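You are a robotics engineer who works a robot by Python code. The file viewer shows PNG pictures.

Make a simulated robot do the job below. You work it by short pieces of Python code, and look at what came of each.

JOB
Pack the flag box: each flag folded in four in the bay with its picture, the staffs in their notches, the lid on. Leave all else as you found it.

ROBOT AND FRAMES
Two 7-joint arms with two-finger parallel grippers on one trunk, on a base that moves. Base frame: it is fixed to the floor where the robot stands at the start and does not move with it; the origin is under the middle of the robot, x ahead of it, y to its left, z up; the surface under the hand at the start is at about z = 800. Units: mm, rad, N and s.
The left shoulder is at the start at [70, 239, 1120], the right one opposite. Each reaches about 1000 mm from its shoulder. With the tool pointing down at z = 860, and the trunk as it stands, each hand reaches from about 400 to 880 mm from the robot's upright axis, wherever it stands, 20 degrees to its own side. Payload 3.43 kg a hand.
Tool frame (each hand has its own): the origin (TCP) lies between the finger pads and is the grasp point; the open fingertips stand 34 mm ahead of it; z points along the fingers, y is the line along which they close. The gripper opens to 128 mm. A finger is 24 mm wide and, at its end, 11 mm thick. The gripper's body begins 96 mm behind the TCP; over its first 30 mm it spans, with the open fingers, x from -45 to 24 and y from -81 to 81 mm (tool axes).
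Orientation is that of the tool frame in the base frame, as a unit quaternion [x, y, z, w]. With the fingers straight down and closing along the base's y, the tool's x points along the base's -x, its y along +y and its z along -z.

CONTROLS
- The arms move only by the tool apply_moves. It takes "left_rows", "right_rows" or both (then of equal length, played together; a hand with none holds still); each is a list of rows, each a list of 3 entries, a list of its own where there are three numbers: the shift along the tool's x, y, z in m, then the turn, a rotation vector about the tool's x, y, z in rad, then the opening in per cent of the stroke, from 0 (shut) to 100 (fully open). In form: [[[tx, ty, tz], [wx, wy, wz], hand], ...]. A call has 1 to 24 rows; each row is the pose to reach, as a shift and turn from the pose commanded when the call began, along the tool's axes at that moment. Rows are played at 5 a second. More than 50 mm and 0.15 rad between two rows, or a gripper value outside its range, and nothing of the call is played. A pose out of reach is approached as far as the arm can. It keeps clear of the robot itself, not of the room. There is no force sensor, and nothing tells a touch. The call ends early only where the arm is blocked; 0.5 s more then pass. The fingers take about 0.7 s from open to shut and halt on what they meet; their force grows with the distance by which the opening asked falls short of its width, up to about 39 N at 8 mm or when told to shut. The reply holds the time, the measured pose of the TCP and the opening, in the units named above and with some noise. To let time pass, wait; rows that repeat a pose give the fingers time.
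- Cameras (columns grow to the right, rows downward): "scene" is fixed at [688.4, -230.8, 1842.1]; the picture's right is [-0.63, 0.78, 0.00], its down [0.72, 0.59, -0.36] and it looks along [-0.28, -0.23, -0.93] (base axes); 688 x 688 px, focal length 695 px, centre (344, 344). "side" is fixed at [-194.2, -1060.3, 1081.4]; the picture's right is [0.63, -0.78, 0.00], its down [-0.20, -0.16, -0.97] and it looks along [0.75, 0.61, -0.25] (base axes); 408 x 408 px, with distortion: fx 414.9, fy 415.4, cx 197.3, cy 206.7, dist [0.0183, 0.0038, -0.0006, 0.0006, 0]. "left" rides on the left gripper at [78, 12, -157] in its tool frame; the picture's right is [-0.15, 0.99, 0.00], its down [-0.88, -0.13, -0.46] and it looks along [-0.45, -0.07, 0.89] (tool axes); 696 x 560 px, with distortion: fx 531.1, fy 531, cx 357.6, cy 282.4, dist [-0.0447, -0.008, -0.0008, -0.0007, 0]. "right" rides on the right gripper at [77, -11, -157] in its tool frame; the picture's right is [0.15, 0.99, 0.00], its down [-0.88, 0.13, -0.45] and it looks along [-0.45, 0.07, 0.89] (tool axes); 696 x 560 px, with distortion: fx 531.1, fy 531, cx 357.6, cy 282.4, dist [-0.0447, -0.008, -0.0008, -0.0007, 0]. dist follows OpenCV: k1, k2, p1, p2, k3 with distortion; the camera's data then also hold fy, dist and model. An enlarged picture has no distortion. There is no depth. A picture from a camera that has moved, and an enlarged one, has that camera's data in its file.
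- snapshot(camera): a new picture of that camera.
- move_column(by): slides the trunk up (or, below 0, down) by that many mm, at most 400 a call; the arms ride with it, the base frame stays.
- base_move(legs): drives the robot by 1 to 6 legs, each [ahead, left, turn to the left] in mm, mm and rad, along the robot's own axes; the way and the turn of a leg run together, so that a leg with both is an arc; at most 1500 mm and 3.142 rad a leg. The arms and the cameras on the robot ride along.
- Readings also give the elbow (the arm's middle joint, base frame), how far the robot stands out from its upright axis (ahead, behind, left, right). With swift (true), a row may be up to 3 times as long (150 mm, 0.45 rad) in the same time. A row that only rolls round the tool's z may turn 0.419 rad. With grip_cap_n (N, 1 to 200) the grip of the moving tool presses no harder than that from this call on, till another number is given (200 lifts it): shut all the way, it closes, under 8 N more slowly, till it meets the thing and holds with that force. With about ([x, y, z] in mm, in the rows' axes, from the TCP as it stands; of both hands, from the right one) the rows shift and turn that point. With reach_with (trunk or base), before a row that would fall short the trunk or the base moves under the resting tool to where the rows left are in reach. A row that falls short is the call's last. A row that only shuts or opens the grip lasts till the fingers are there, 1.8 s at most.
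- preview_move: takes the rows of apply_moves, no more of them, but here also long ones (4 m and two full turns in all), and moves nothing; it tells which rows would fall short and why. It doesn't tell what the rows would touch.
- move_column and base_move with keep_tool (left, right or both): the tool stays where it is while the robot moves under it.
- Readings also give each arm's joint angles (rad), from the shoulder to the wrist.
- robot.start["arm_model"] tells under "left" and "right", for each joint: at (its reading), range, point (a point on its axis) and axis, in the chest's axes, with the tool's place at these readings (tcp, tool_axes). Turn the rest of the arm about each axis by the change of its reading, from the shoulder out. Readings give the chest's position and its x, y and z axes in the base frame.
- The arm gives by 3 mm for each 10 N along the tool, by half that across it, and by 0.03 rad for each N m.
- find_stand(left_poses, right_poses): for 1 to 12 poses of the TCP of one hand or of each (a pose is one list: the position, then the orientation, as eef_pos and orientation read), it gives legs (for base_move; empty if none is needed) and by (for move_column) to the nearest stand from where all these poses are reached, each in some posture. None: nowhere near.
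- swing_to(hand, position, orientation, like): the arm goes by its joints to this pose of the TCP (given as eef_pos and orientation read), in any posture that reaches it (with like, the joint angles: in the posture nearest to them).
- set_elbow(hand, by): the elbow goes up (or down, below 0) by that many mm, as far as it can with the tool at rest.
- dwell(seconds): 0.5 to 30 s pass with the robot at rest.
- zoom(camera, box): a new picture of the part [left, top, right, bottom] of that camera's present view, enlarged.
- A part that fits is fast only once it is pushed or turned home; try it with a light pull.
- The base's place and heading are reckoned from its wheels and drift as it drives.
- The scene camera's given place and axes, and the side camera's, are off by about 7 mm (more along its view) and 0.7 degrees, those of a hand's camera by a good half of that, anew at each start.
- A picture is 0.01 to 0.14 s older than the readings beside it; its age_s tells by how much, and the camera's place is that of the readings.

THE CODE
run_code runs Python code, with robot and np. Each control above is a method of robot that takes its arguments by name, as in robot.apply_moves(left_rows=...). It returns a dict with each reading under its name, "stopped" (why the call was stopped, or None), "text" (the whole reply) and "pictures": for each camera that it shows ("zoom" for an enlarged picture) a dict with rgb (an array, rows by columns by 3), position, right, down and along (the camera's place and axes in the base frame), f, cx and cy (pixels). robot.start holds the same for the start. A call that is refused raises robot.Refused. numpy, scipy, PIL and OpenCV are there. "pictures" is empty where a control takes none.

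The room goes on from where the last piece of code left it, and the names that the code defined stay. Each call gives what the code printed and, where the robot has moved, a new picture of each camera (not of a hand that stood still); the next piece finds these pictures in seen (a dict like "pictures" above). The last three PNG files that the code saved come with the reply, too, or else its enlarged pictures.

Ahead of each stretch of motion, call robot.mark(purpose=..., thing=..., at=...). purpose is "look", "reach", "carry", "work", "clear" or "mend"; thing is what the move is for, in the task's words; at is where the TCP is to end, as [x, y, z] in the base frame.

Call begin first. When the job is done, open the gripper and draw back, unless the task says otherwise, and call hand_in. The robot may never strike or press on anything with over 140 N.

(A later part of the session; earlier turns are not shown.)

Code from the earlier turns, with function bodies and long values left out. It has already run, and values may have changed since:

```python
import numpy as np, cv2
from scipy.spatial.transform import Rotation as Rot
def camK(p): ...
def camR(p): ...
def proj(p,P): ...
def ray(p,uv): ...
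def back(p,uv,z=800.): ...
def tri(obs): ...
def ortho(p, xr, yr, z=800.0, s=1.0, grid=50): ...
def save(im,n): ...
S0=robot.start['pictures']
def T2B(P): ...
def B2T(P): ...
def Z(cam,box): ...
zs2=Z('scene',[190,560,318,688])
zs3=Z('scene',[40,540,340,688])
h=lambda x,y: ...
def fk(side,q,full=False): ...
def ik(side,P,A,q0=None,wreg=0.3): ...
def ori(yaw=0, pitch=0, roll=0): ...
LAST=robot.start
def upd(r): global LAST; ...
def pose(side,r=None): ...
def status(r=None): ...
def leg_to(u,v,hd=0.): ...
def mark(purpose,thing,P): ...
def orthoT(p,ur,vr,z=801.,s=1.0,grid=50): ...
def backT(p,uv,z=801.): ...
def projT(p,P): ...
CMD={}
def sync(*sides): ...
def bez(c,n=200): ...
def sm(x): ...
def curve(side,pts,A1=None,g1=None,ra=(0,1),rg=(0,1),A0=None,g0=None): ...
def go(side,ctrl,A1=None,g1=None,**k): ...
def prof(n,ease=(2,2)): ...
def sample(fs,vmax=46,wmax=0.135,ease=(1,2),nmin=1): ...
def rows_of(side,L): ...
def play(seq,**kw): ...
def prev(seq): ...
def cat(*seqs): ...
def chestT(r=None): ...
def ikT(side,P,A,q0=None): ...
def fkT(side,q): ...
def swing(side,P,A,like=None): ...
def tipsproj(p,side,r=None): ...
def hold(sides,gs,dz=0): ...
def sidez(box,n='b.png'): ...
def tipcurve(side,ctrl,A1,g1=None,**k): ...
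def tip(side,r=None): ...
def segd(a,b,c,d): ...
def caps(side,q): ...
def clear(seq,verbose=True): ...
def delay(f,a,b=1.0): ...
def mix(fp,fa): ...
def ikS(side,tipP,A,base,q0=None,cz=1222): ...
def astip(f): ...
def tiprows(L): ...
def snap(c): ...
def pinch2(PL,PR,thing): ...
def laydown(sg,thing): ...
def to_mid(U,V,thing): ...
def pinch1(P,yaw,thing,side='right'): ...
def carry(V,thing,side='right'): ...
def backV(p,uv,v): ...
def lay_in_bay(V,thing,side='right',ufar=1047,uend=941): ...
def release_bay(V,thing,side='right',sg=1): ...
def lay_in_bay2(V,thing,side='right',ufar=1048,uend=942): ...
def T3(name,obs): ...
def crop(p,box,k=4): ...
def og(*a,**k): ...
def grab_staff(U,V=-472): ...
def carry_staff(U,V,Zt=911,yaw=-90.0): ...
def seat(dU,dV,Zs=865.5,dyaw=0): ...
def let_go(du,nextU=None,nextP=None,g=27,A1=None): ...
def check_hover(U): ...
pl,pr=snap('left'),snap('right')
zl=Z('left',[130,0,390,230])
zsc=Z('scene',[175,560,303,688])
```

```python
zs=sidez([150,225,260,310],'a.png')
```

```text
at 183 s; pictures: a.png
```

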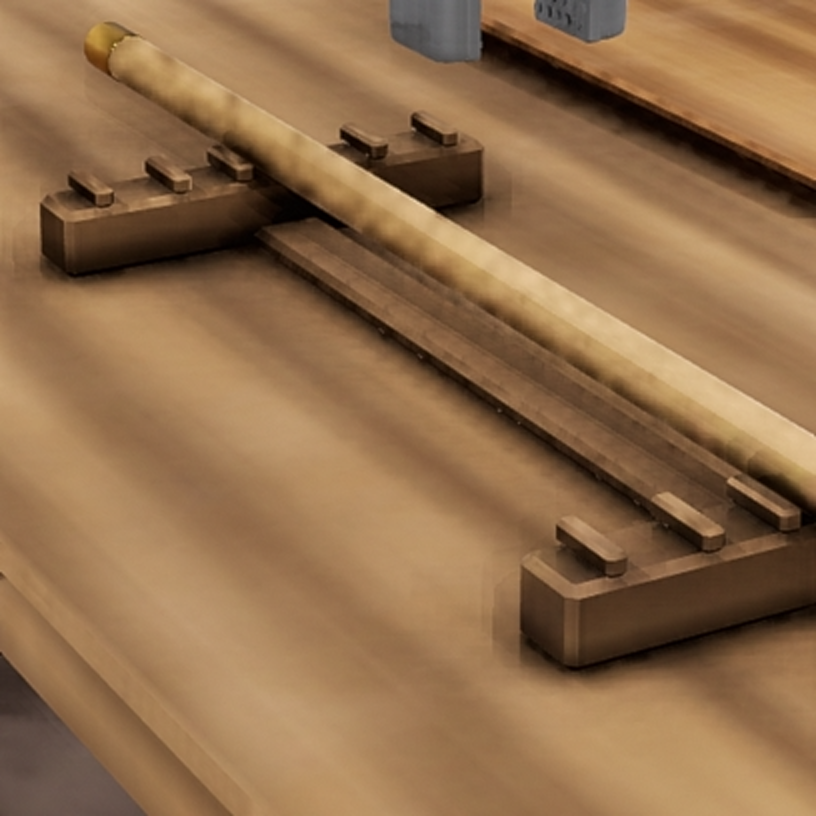

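```python
grab_staff(571.7,-472.3)
if 9<LAST['right_grip_width']<15 and carry_staff(841,196.3,yaw=-90.15): check_hover(840)
```

```text
left [861.81 428.52 999.9 ] z [ 0. -0. -1.] y [ 0.  1. -0.] grip 100.1 q [1.581, 0.843, -1.534, 1.627, -1.562, 1.611, -2.353]
right [ 571.93 -472.17  854.6 ] z [ 0.  0. -1.] y [ 1.   -0.01  0.  ] grip 26.6 q [1.131, 1.672, -1.545, 2.026, -1.719, 1.175, -1.187]
base [214.15 110.14] -0.64749492328526 chest 1218.7 stopped None t 184.4
left [861.74 428.71 999.9 ] z [ 0. -0. -1.] y [ 0.  1. -0.] grip 100.1 q [1.581, 0.843, -1.534, 1.627, -1.562, 1.611, -2.353]
right [ 572.15 -471.65  854.4 ] z [ 0.    0.01 -1.  ] y [ 1.   -0.01  0.  ] grip 11.7 q [1.131, 1.67, -1.545, 2.026, -1.719, 1.175, -1.185]
base [214.15 110.14] -0.64749492328526 chest 1218.7 stopped None t 185.1
[ 572.3  -471.43  820.4 ]
[(571, -472, 863), (572, -472, 885), (582, -461, 913), (606, -432, 933), (629, -396, 944), (651, -359, 950), (671, -321, 954), (690, -282, 957), (708, -243, 959), (725, -203, 960), (741, -163, 960), (757, -122, 961), (771, -82, 960), (785, -40, 960), (798, 0, 958), (809, 42, 956), (820, 84, 953), (830, 126, 948), (836, 159, 941), (839, 183, 932), (840, 194, 919), (841, 196, 911)]
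min clearance 37
22 rows; every row is in reach
left [861.4  430.84 999.4 ] z [-0. -0. -1.] y [ 0.  1. -0.] grip 100.1 q [1.583, 0.845, -1.532, 1.634, -1.56, 1.613, -2.347]
right [843.24 195.58 915.3 ] z [ 0.01  0.   -1.  ] y [ 1.   -0.    0.01] grip 11.6 q [1.405, 0.047, -1.487, 1.337, -1.759, 1.597, -0.3]
base [214.15 110.14] -0.64749492328526 chest 1218.0 stopped None t 190.8
at 191 s; pictures: scene, right, side, a.png, b.png, c.png
```

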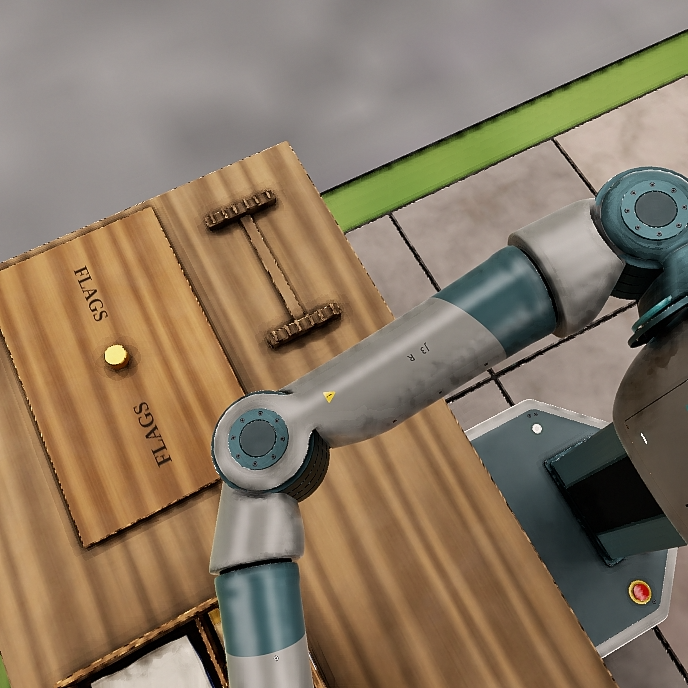

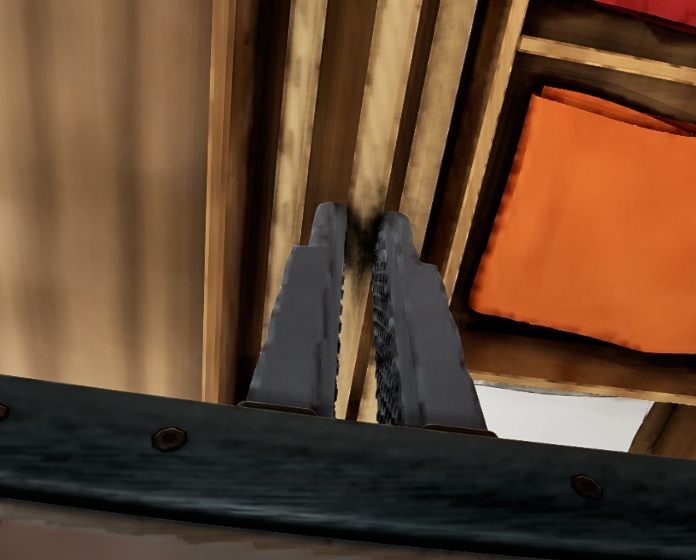

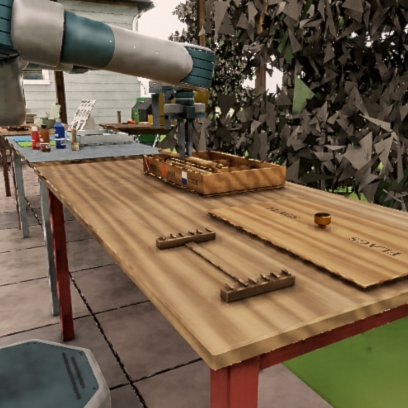

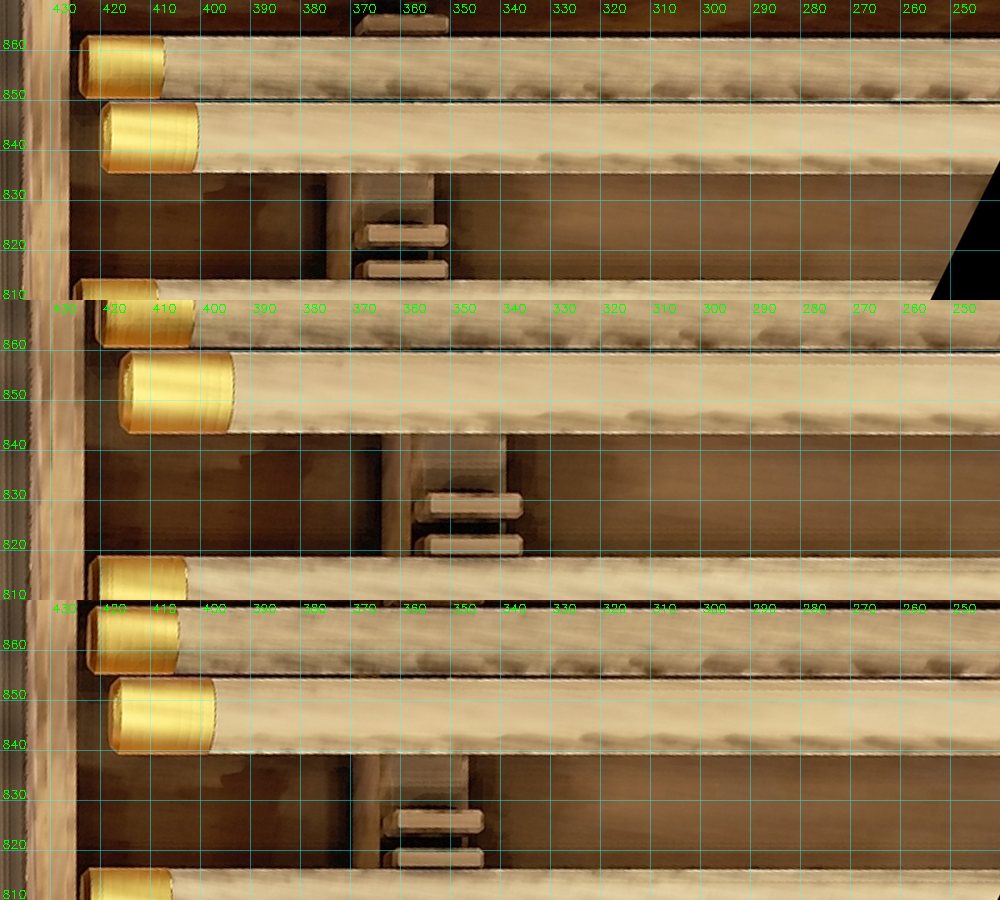

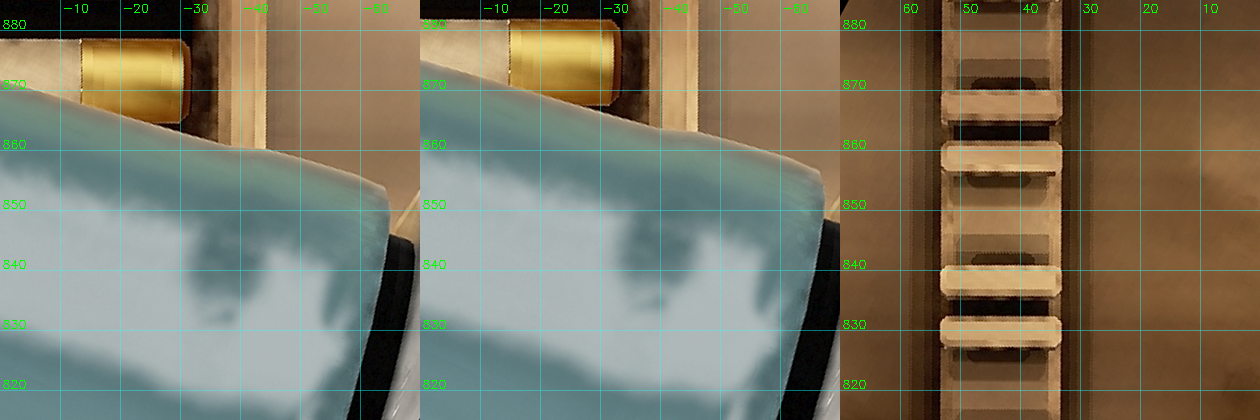

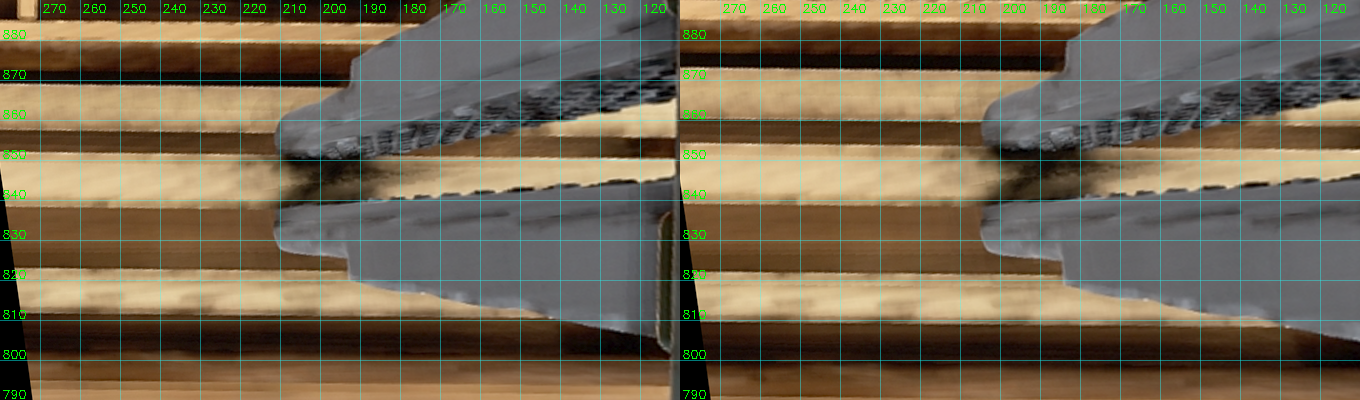

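```python
seat(-3.0,1.0,Zs=871)
zl=Z('left',[130,0,390,230]); save(zl['rgb'],'a.png')
save(np.vstack([og(zl,(790,890),(300,440),z=z,s=6,grid=10) for z in (846,)]),'b.png')
```

```text
left [ 860.74  431.65 1000.3 ] z [-0. -0. -1.] y [ 0.  1. -0.] grip 100.1 q [1.583, 0.845, -1.532, 1.634, -1.56, 1.613, -2.347]
right [840.73 195.63 873.9 ] z [ 0.01  0.   -1.  ] y [ 1. -0.  0.] grip 11.6 q [1.351, 0.044, -1.522, 1.312, -1.799, 1.545, -0.312]
base [214.15 110.14] -0.64749492328526 chest 1219.0 stopped None t 192.8
cmd [840.24 196.58 871.  ]
at 193 s; pictures: scene, right, side, a.png, b.png
```

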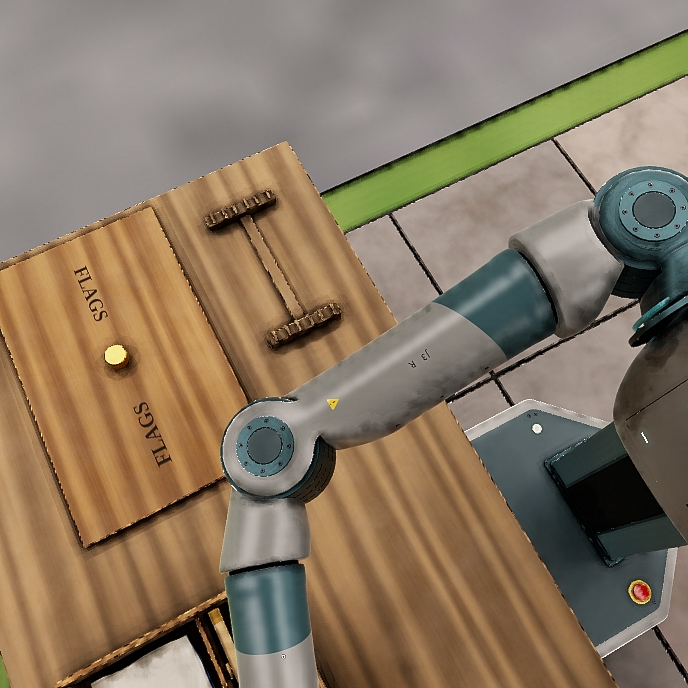

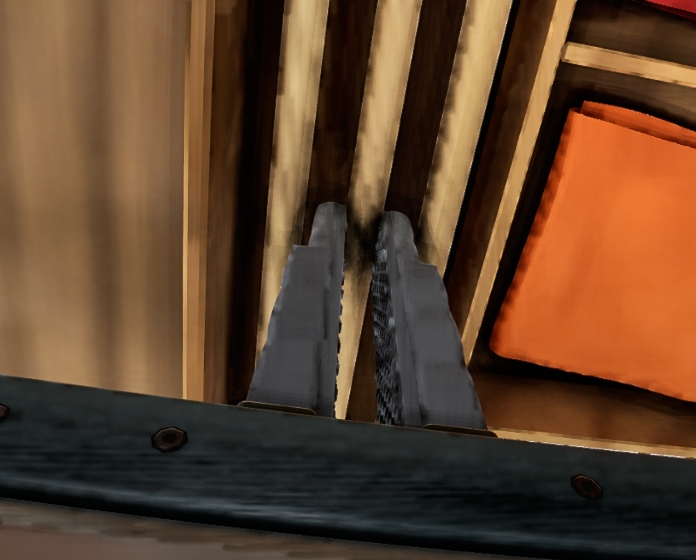

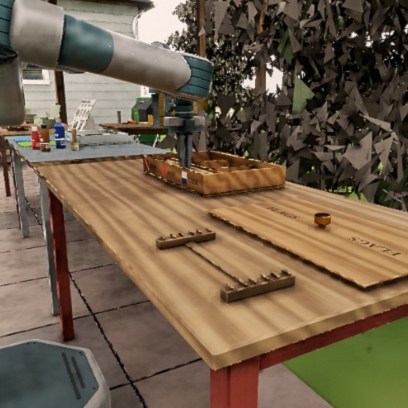

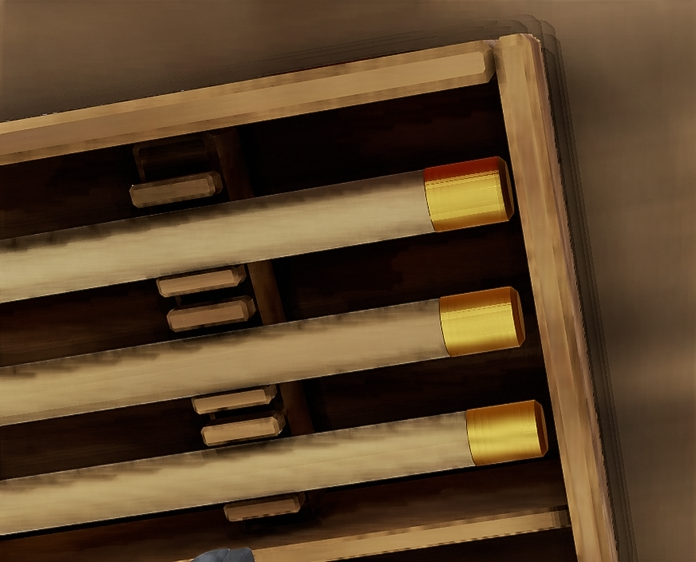

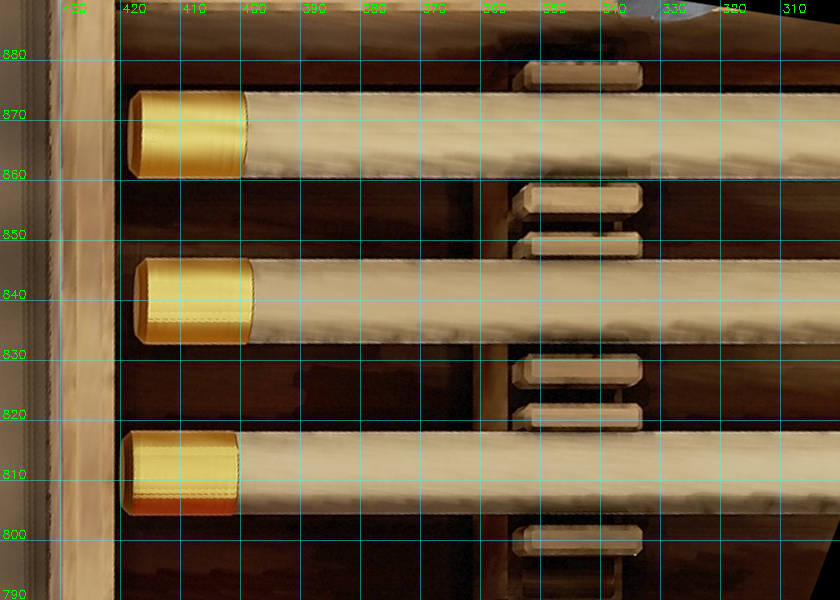

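```python
let_go(-0.5,nextP=[854,-432,925],g=56,A1=ori(-90))
pl,pr=snap('left'),snap('right'); zl=Z('left',[130,0,390,230]); zsc=Z('scene',[175,560,303,688])
save(np.hstack([zl['rgb'],cv2.resize(zsc['rgb'],(zl['rgb'].shape[0],)*2)]),'a.png')
save(og(Z('right',[250,80,470,260]),(810,900),(-480,-390),z=842,s=7,grid=10),'b.png')
save(og(pr,(690,1020),(-660,-330),z=814,s=2.5,grid=50),'c.png')
```

```text
left [ 860.65  431.07 1000.3 ] z [-0. -0. -1.] y [ 0.  1. -0.] grip 100.1 q [1.583, 0.845, -1.532, 1.634, -1.56, 1.613, -2.347]
right [841.33 195.76 873.1 ] z [ 0.  0. -1.] y [ 1.   -0.01  0.  ] grip 17.6 q [1.351, 0.044, -1.522, 1.314, -1.799, 1.546, -0.304]
base [214.25 110.18] -0.64749492328526 chest 1218.6 stopped None t 194.1
19 rows; every row is in reach
left [861.74 430.01 999.5 ] z [ 0. -0. -1.] y [ 0.  1. -0.] grip 100.1 q [1.581, 0.845, -1.532, 1.632, -1.562, 1.611, -2.349]
right [ 853.68 -433.51  925.5 ] z [-0.  0. -1.] y [ 1.   -0.01 -0.  ] grip 56.0 q [1.372, 1.051, -1.398, 1.316, -1.667, 1.541, -1.316]
base [214.15 110.14] -0.64749492328526 chest 1219.3 stopped None t 199.3
at 199 s; pictures: scene, right, side, a.png, b.png, c.png
```

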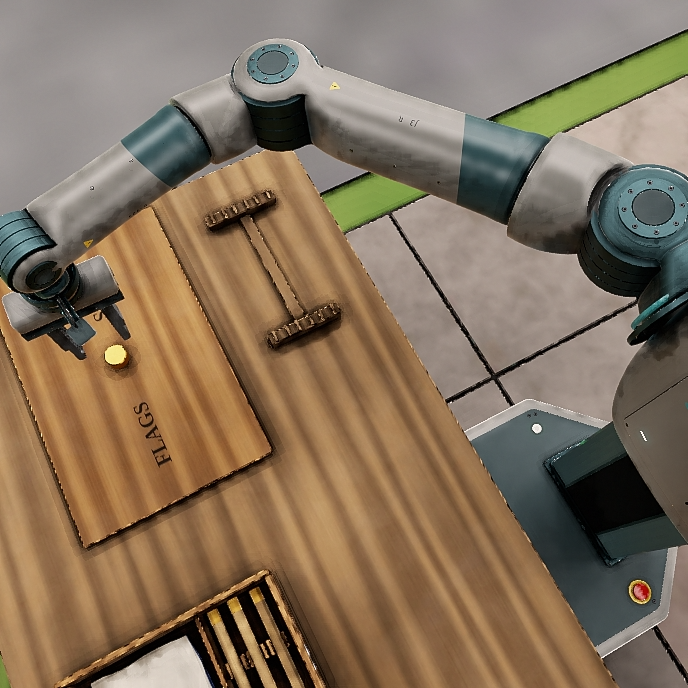

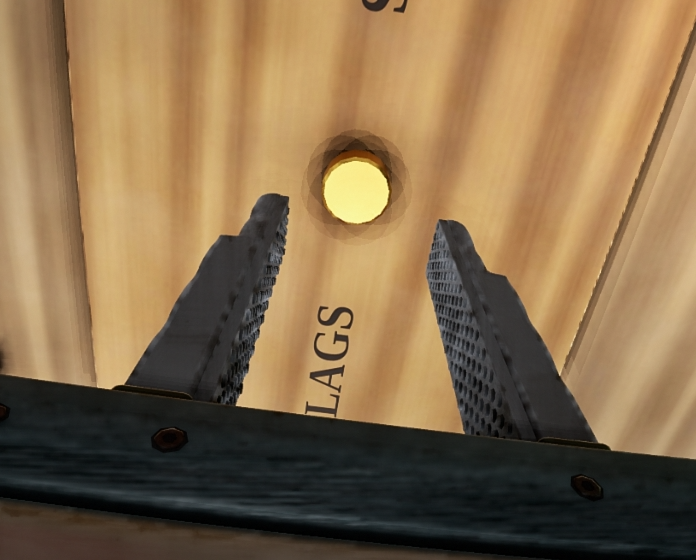

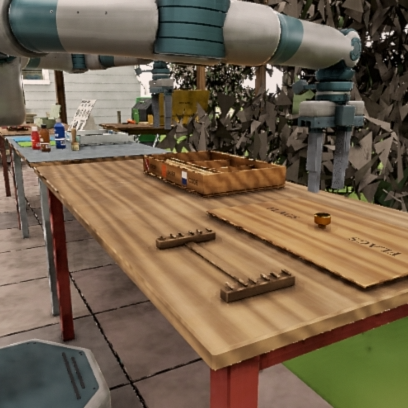

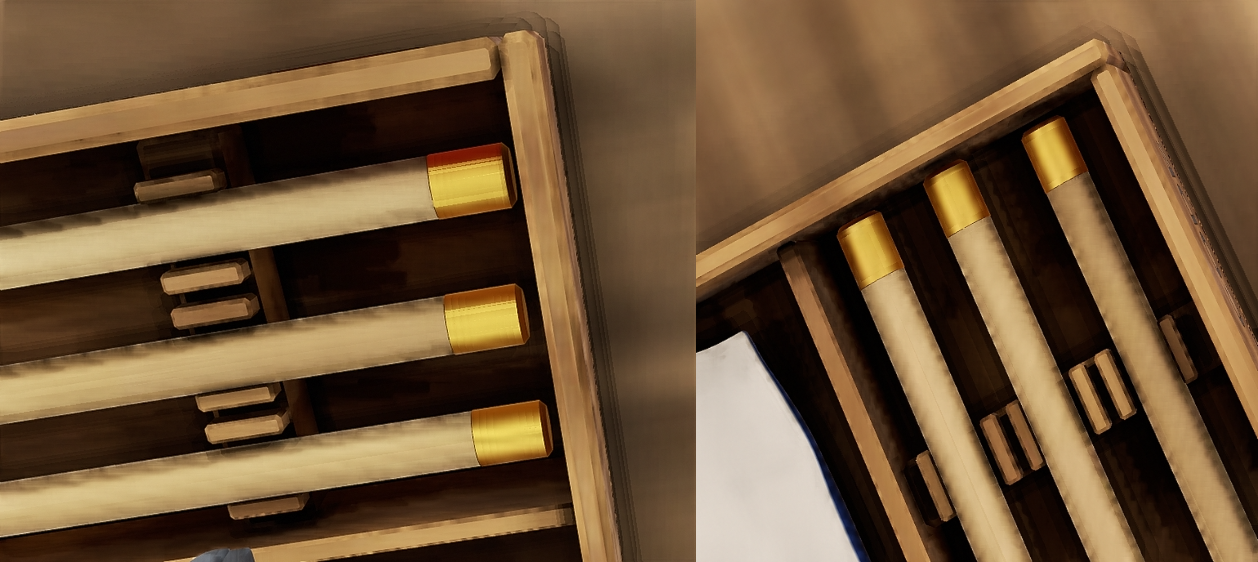

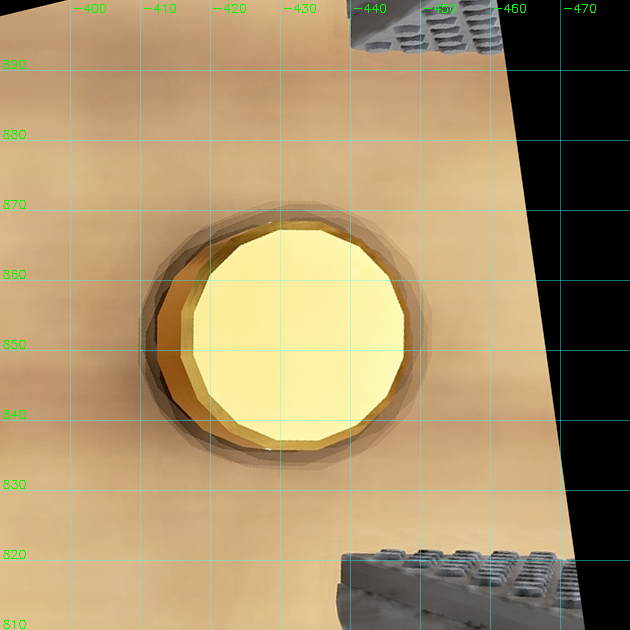

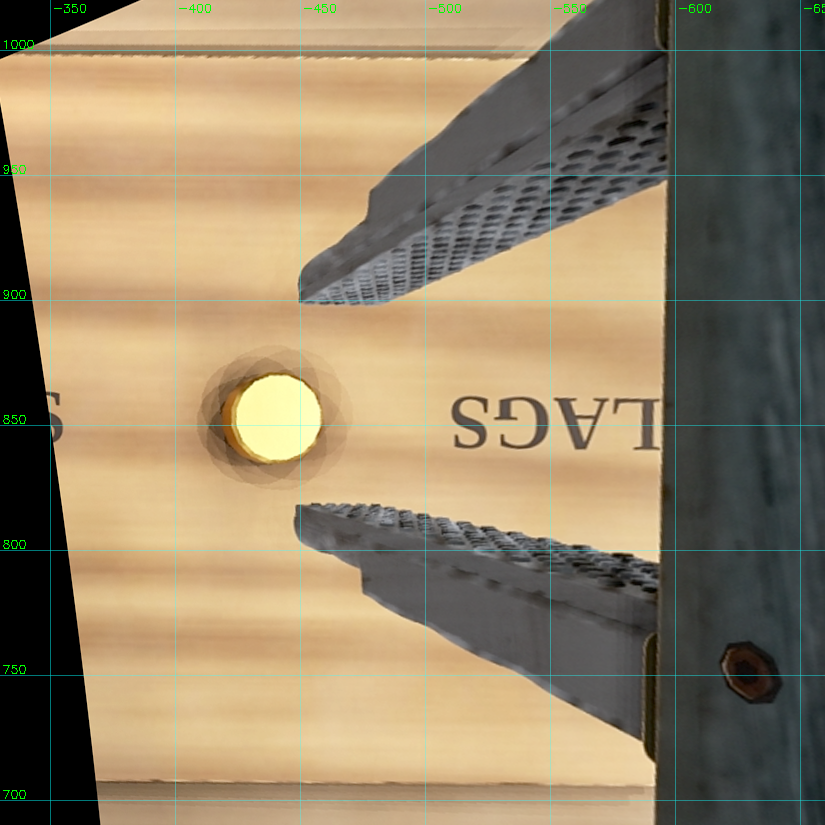

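```python
S12=dict(seen); zbox=Z('scene',[40,420,340,688])
sync('right'); P=np.array([852,-432.3,853.]); A=CMD['right'][1]; A=ori(-90.2)
mark('reach','lid',P)
play(sample({'right':go('right',[P+[0,0,50],P+[0,0,30],P],A,50,ra=(0,0.5))},vmax=24,ease=(0,3))); status()
play(hold(('right',),[0])); status(); PG=pose('right')
if 27<LAST['right_grip_width']<36:
    mark('carry','lid',[858,-425,930])
    play(sample({'right':go('right',[P+[0,0,50],P+[3,8,77]])},vmax=20,ease=(2,2))); status()
    zs=sidez([190,130,408,270],'a.png')
```

```text
left [861.74 430.01 999.4 ] z [ 0. -0. -1.] y [ 0.  1. -0.] grip 100.1 q [1.578, 0.845, -1.534, 1.632, -1.564, 1.607, -2.349]
right [ 851.51 -429.32  853.  ] z [-0.  0. -1.] y [ 1. -0. -0.] grip 50.7 q [1.272, 1.023, -1.44, 1.272, -1.681, 1.405, -1.332]
base [214.15 110.14] -0.64749492328526 chest 1221.4 stopped None t 200.9
left [861.57 430.15 999.6 ] z [ 0. -0. -1.] y [ 0.  1. -0.] grip 100.1 q [1.578, 0.845, -1.534, 1.632, -1.564, 1.607, -2.349]
right [ 851.64 -429.37  853.2 ] z [-0.  0. -1.] y [ 1. -0. -0.] grip 32.6 q [1.271, 1.025, -1.44, 1.276, -1.684, 1.403, -1.33]
base [214.15 110.14] -0.64749492328526 chest 1221.5 stopped None t 201.7
left [ 862.8   427.96 1000.9 ] z [-0. -0. -1.] y [ 0.  1. -0.] grip 100.1 q [1.58, 0.846, -1.534, 1.634, -1.564, 1.609, -2.349]
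right [ 854.76 -423.32  928.  ] z [-0.  0. -1.] y [ 1. -0. -0.] grip 32.6 q [1.377, 1.042, -1.405, 1.328, -1.663, 1.546, -1.3]
base [214.15 110.14] -0.64749492328526 chest 1220.5 stopped None t 203.5
at 203 s; pictures: scene, right, side, a.png
```

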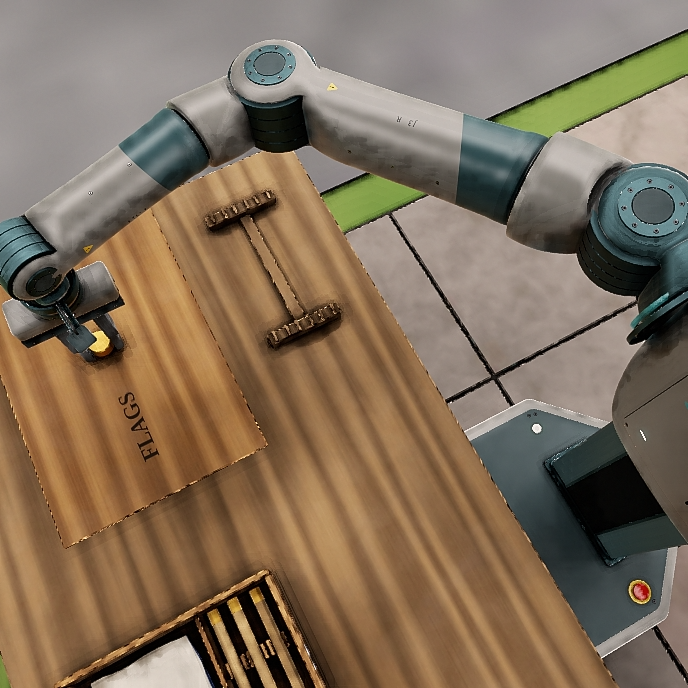

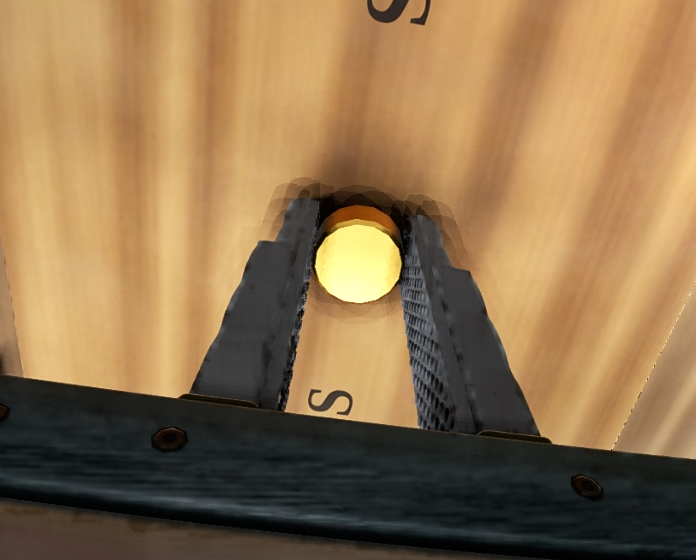

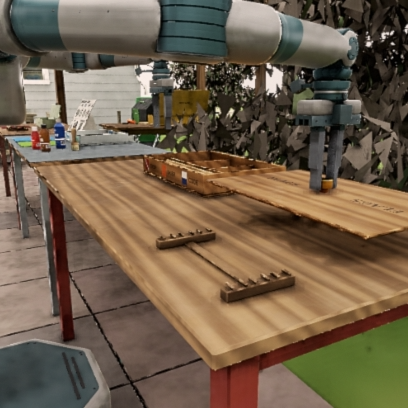

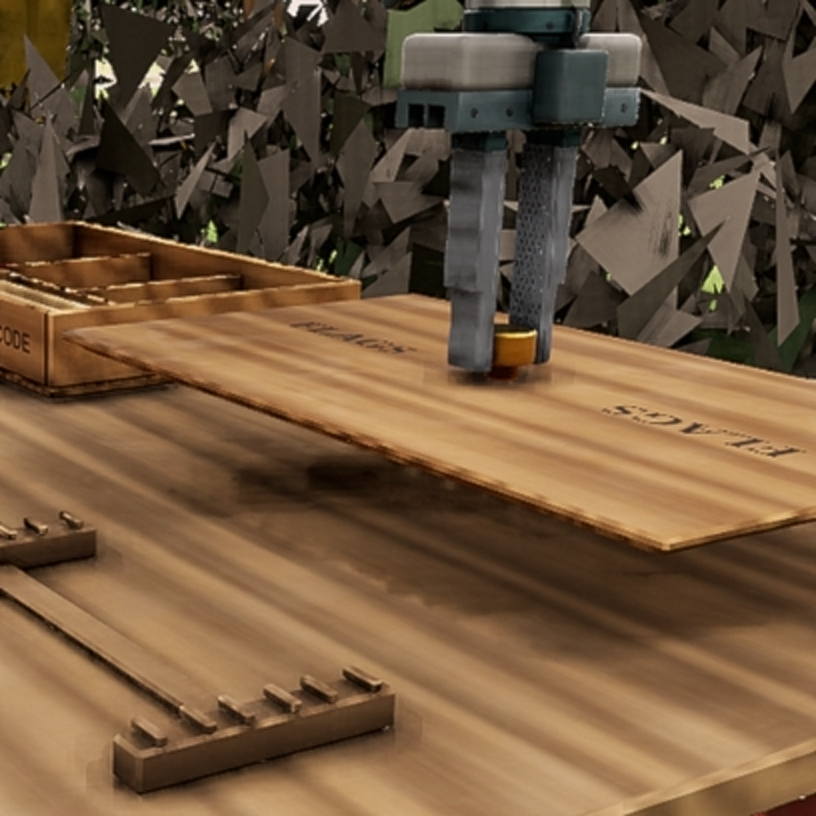

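```python
z1=Z('scene',[230,410,300,480]); z2=Z('scene',[30,510,100,580]); z3=Z('side',[195,165,225,195]); z4=Z('side',[350,220,390,255]); z5=Z('side',[280,155,320,185])
save(np.vstack([np.hstack([cv2.resize(z['rgb'],(408,408)) for z in (z1,z2)]+[np.zeros((408,408,3),np.uint8)]),np.hstack([z['rgb'] for z in (z3,z5,z4)])]),'a.png')
save(og(Z('right',[270,170,450,320]),(810,900),(-470,-380),z=842+75,s=6,grid=10),'b.png')
```

```text
at 203 s; pictures: a.png, b.png
```

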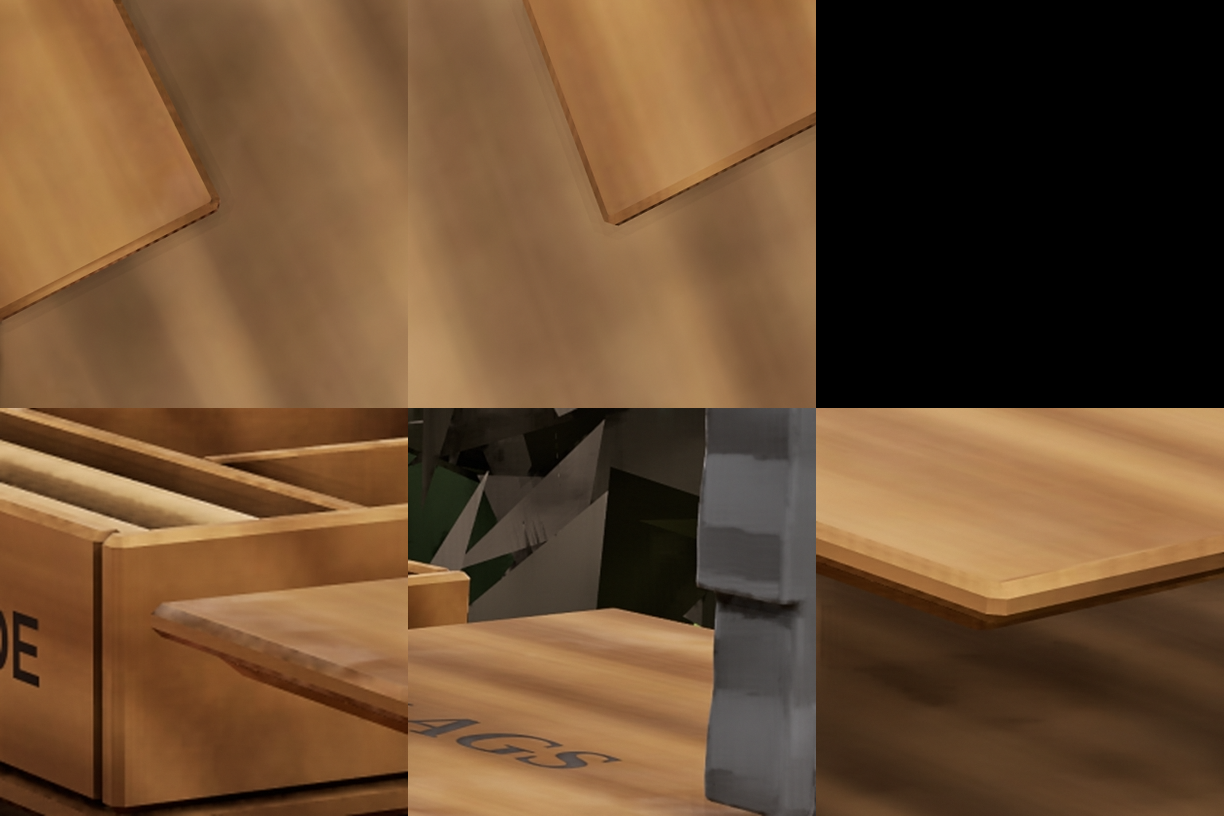

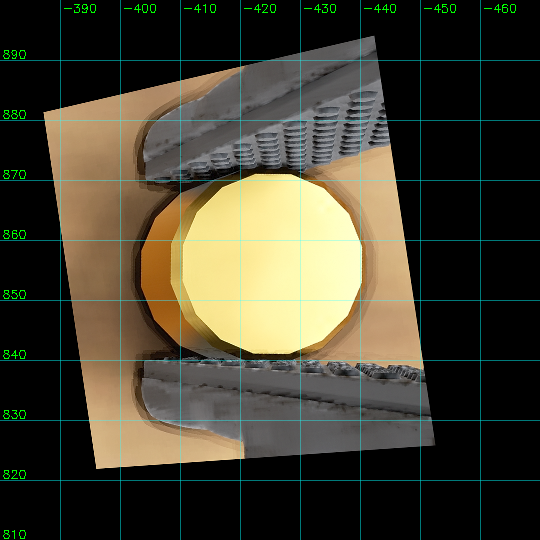

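```python
k=688/408
a=T3('near-left',[(z1,(211*k,202*k)),(z3,(160,197))]); b=T3('far-left',[(z2,((615-408)*k,217*k)),(z5,(613-408,200))])
print('lid short edge',np.linalg.norm(a-b),np.degrees(np.arctan2(b[1]-a[1],b[0]-a[0])))
d=b-a; d[2]=0; d/=np.linalg.norm(d); n=np.array([d[1],-d[0],0])
o=B2T(z4['position']); r_=B2T(ray(z4,[(1000-816,174)])[0])
# intersect ray with the vertical plane of the near long edge
t=((a-o)@d)/(r_@d); c=o+t*r_; print('near-right',c,np.linalg.norm(c-a))
t=((a+n*470-o)@n)/(r_@n); print('near-right by length',o+t*r_)
A_=T3('box front right',[(zs2,(423,52)),(z3,(113,131))]); B_=T3('box back right',[(zs3,(38,679)),(z5,(462-408,165))])
print('box edge',np.linalg.norm(A_-B_),np.degrees(np.arctan2(B_[1]-A_[1],B_[0]-A_[0])))
print('lid at rest',T3('nl',[(S0['scene'],(271,451)),(S0['side'],(207,210.5))]),T3('nr',[(S0['scene'],(152,206)),(S0['side'],(362,288))]))
```

```text
near-left [ 718.37 -192.02  889.35] [1.31 1.31]
far-left [1012.04 -194.26  889.8 ] [1.46 1.46]
lid short edge 293.67373229402534 -0.436891698233383
near-right [ 714.73 -669.54  890.23] 477.5286526316117
near-right by length [ 724.2  -662.08  886.52]
box front right [790.53 -43.7  871.31] [2.56 2.56]
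box back right [1084.93  -46.69  872.82] [1.7 1.7]
box edge 294.4229463214905 -0.5823796332050684
nl [ 715.61 -199.1   813.48] [1.19 1.19]
nr [ 705.94 -677.54  812.23] [1.31 1.31]
lid at rest [ 715.61 -199.1   813.48] [ 705.94 -677.54  812.23]
at 203 s; pictures: none, as the robot has not moved
```

```python
sync('right'); P0,A0=CMD['right']; U,V=930.3,198.3
A=Rot.from_euler('z',-0.1,degrees=True).as_matrix()@A0
seq=sample({'right':go('right',[P0+[5,25,45],[880,-250,960],[920,100,960],[U,V,965],[U,V,932]],A)},vmax=38,ease=(4,5))
print([tuple(int(x) for x in P) for P,A_,g in seq['right']])
c=clear(seq,False); print('min clearance',min(x[0] for x in c)); r=prev(seq)
if 'short' not in r['text'] and min(x[0] for x in c)>20:
    mark('carry','lid',[U,V,916]); play(seq); status()
    zl=Z('left',[130,0,390,230]); zsc=Z('scene',[30,540,300,688]); zt=pose('right')[0][2]-39.8
    save(np.hstack([zl['rgb'],cv2.resize(zsc['rgb'],(zl['rgb'].shape[0],)*2)]),'a.png')
    zs=sidez([135,130,295,210],'b.png')
```

```text
[(855, -418, 933), (857, -406, 941), (860, -386, 948), (864, -357, 953), (869, -321, 956), (873, -285, 958), (878, -248, 960), (882, -212, 960), (887, -175, 961), (891, -139, 961), (895, -103, 961), (900, -66, 960), (904, -30, 960), (908, 6, 959), (912, 42, 959), (917, 79, 957), (921, 115, 956), (924, 145, 953), (927, 169, 950), (929, 187, 945), (930, 196, 937), (930, 198, 932)]
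min clearance 44
22 rows; every row is in reach
left [861.8 430.9 998.9] z [-0. -0. -1.] y [ 0.  1. -0.] grip 100.1 q [1.585, 0.846, -1.532, 1.637, -1.56, 1.614, -2.346]
right [927.73 199.08 930.1 ] z [-0.01  0.   -1.  ] y [ 1.    0.   -0.01] grip 32.6 q [1.459, -0.086, -1.482, 0.895, -1.719, 1.576, -0.611]
base [214.15 110.14] -0.64749492328526 chest 1217.7 stopped None t 209.0
at 209 s; pictures: scene, right, side, a.png, b.png
```

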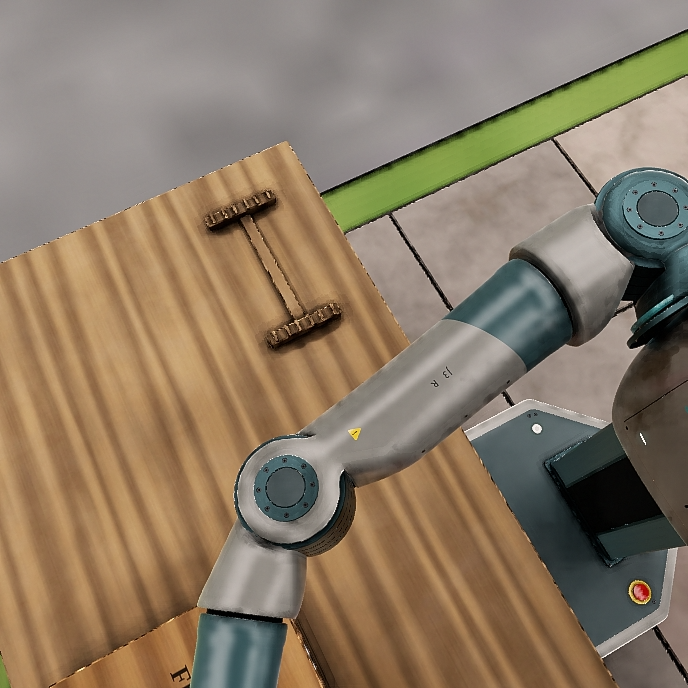

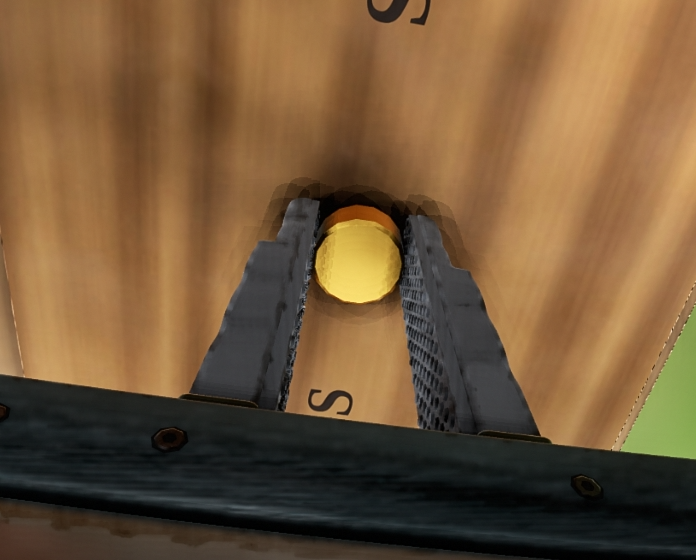

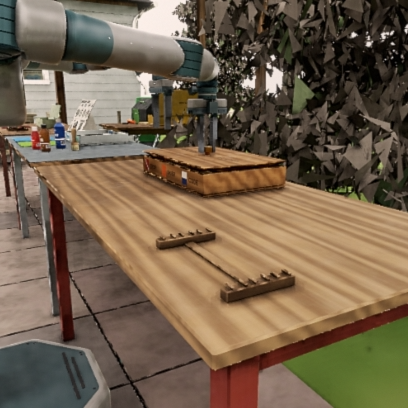

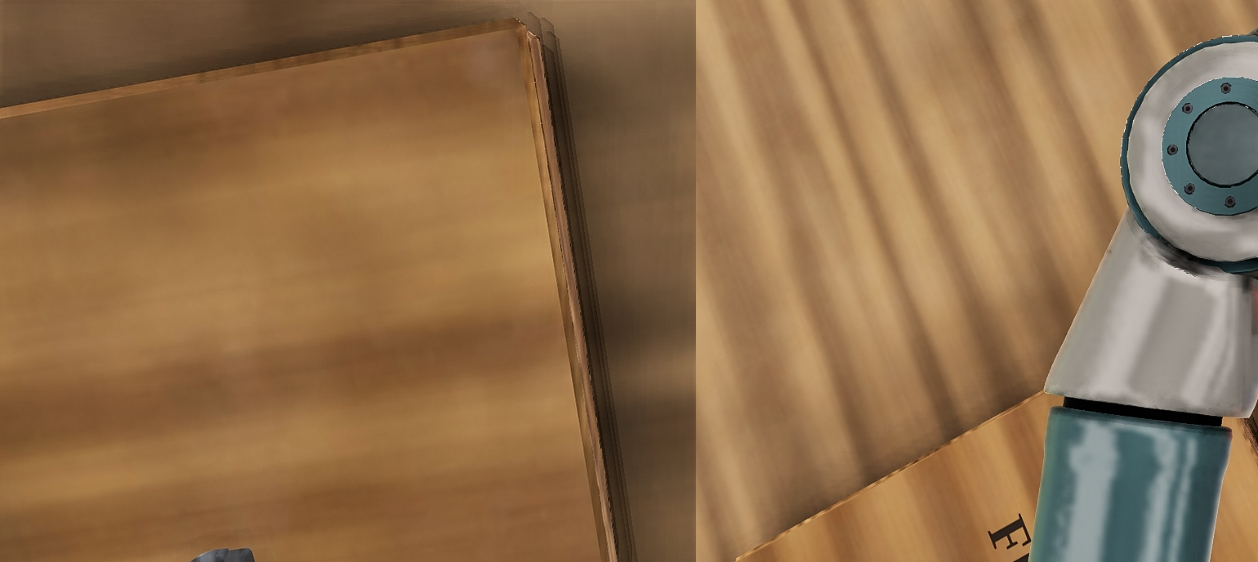

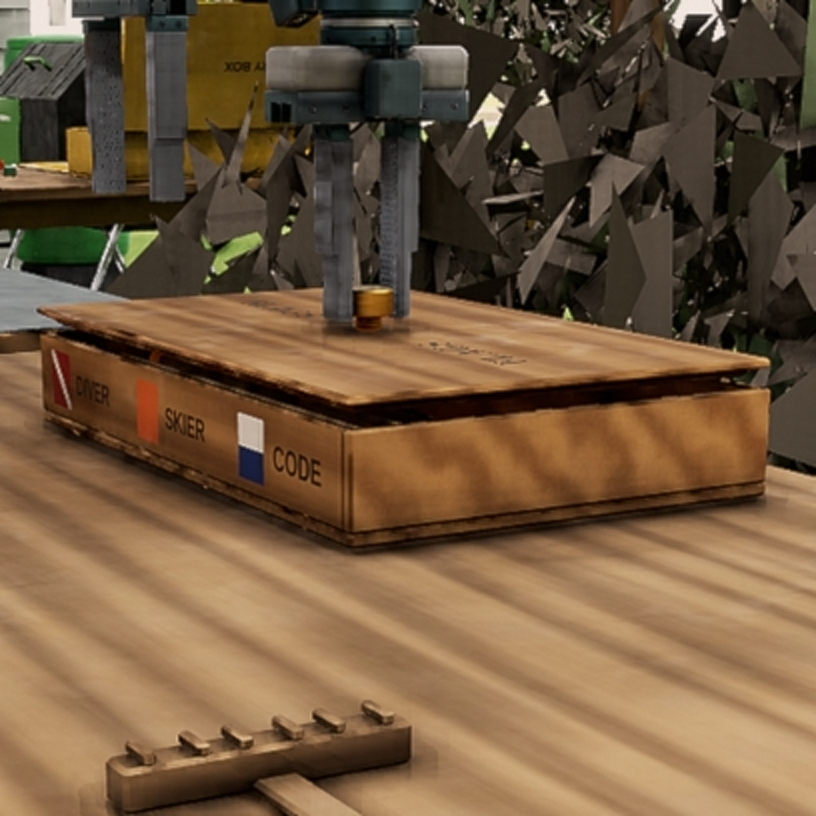

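```python
zl=Z('left',[0,0,420,300]); zq=Z('scene',[40,570,340,688])
save(np.vstack([np.hstack([og(p,(770,830),(240,445),z=z,s=5,grid=10)]) for p,z in ((zl,zt-2),(pl,868))]),'a.png')
zq1=Z('scene',[40,590,200,688]); zq2=Z('scene',[260,600,348,688])
save(np.hstack([og(zq1,(890,1100),(-65,-25),z=zt+1-2,s=4,grid=10),og(zs3,(890,1100),(-65,-25),z=870,s=4,grid=10),np.vstack([og(zq2,(770,822.5),(-20,100),z=zt+1-2,s=8,grid=10),og(zs2,(770,822.5),(-20,100),z=870,s=8,grid=10)])]),'b.png')
zz=[Z('side',b) for b in ([136,143,166,173],[190,160,220,190],[268,150,298,180])]
save(np.hstack([z['rgb'] for z in zz]),'c.png')
```

```text
at 209 s; pictures: a.png, b.png, c.png
```

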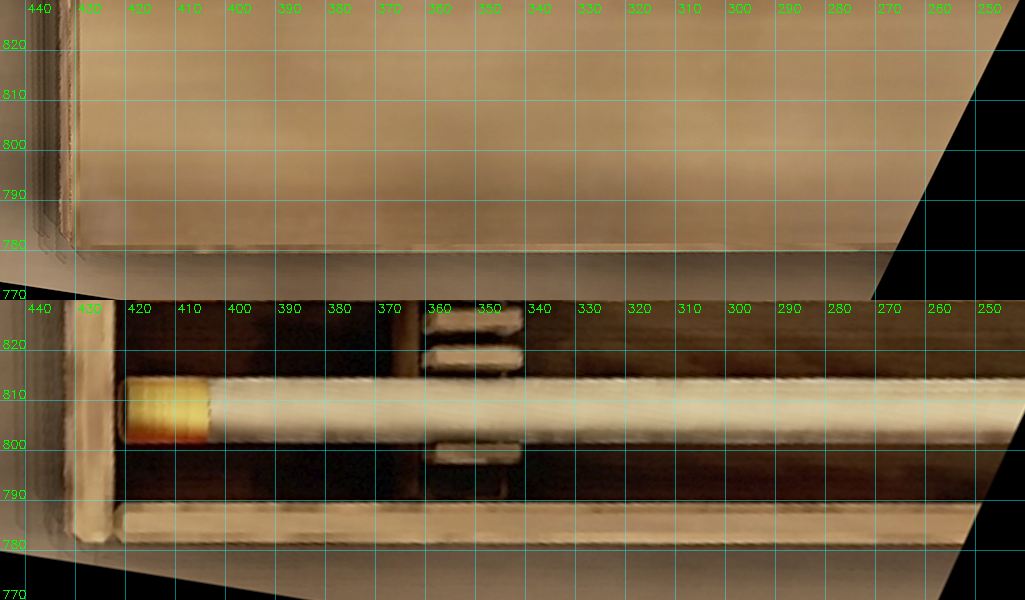

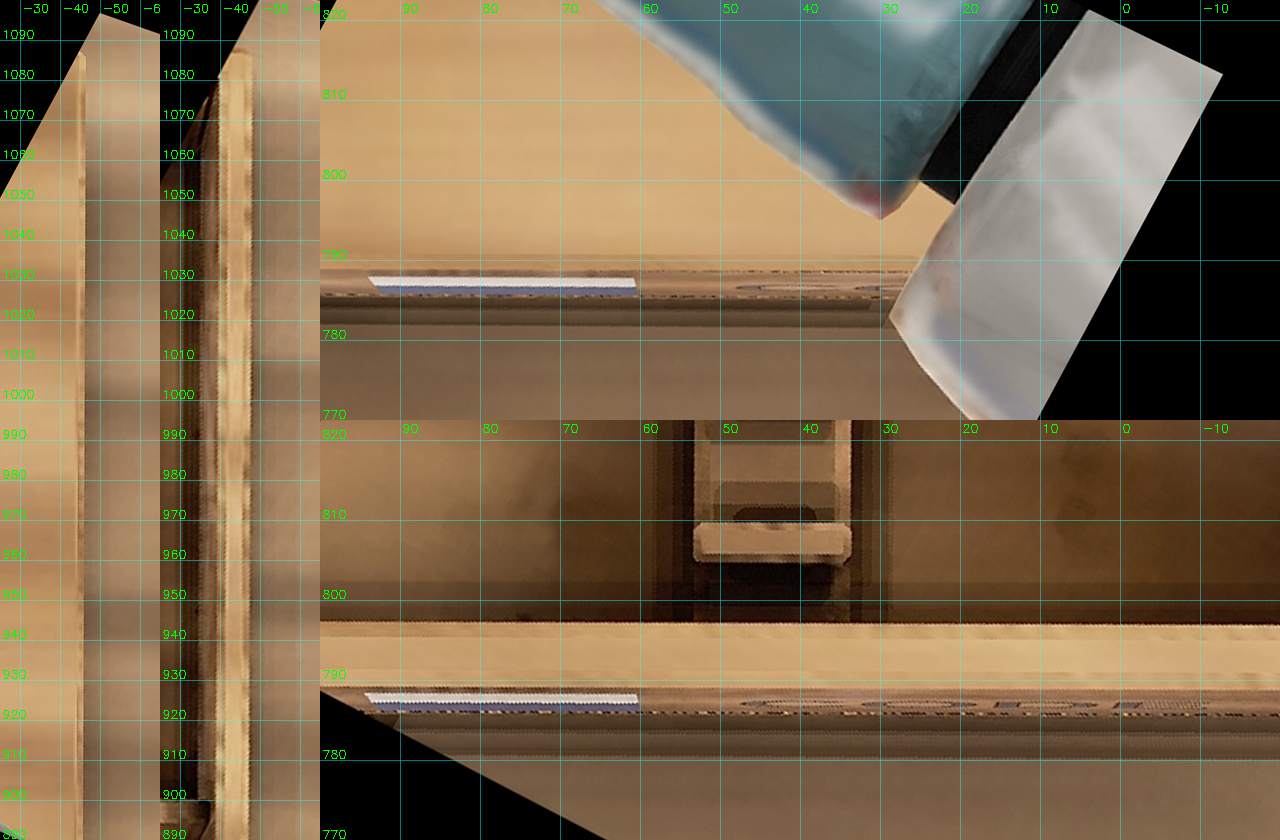

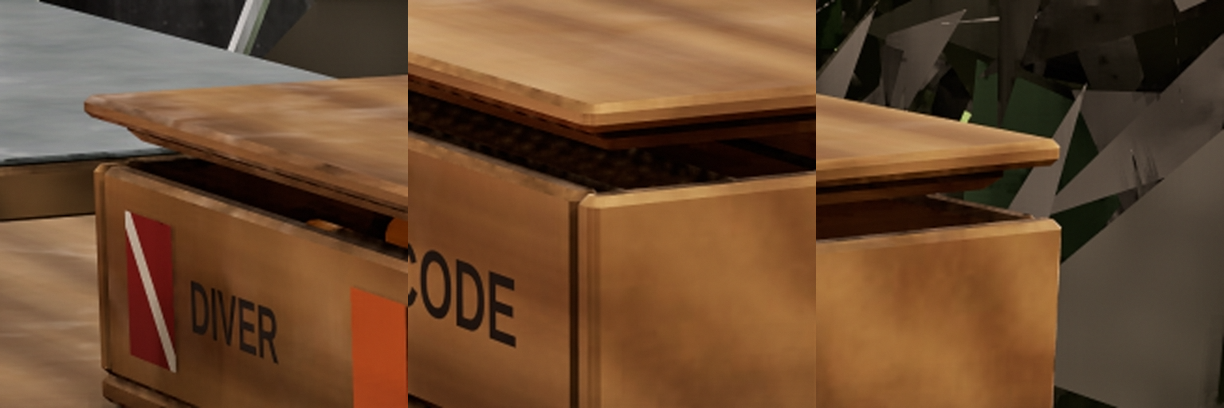

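```python
sync('right'); P0,A0=CMD['right']; P=np.array([P0[0]+1.0,P0[1]-0.8,911.])
A=Rot.from_euler('z',-0.22,degrees=True).as_matrix()@A0
mark('carry','lid',P)
path=np.vstack([bez([P0,[P[0],P[1],P0[2]-1],[P[0],P[1],P0[2]-5]],20),[P]])
play(sample({'right':curve('right',path,A,ra=(0,0.3))},vmax=4.5,ease=(1,1))); status(); print('cmd',P)
zz=[Z('side',b) for b in ([136,143,166,173],[190,160,220,190],[268,150,298,180])]
save(np.hstack([z['rgb'] for z in zz]),'c.png')
zl=Z('left',[130,0,390,230]); save(zl['rgb'],'a.png')
```

```text
left [861.5 431.1 998.9] z [-0. -0. -1.] y [ 0.  1. -0.] grip 100.1 q [1.583, 0.845, -1.532, 1.634, -1.56, 1.614, -2.347]
right [928.7  198.83 916.7 ] z [ 0.  0. -1.] y [ 1. -0.  0.] grip 32.6 q [1.442, -0.089, -1.491, 0.881, -1.73, 1.555, -0.613]
base [214.25 110.18] -0.64749492328526 chest 1216.3 stopped None t 210.8
cmd [928.73 198.28 911.  ]
at 211 s; pictures: scene, right, side, c.png, a.png
```

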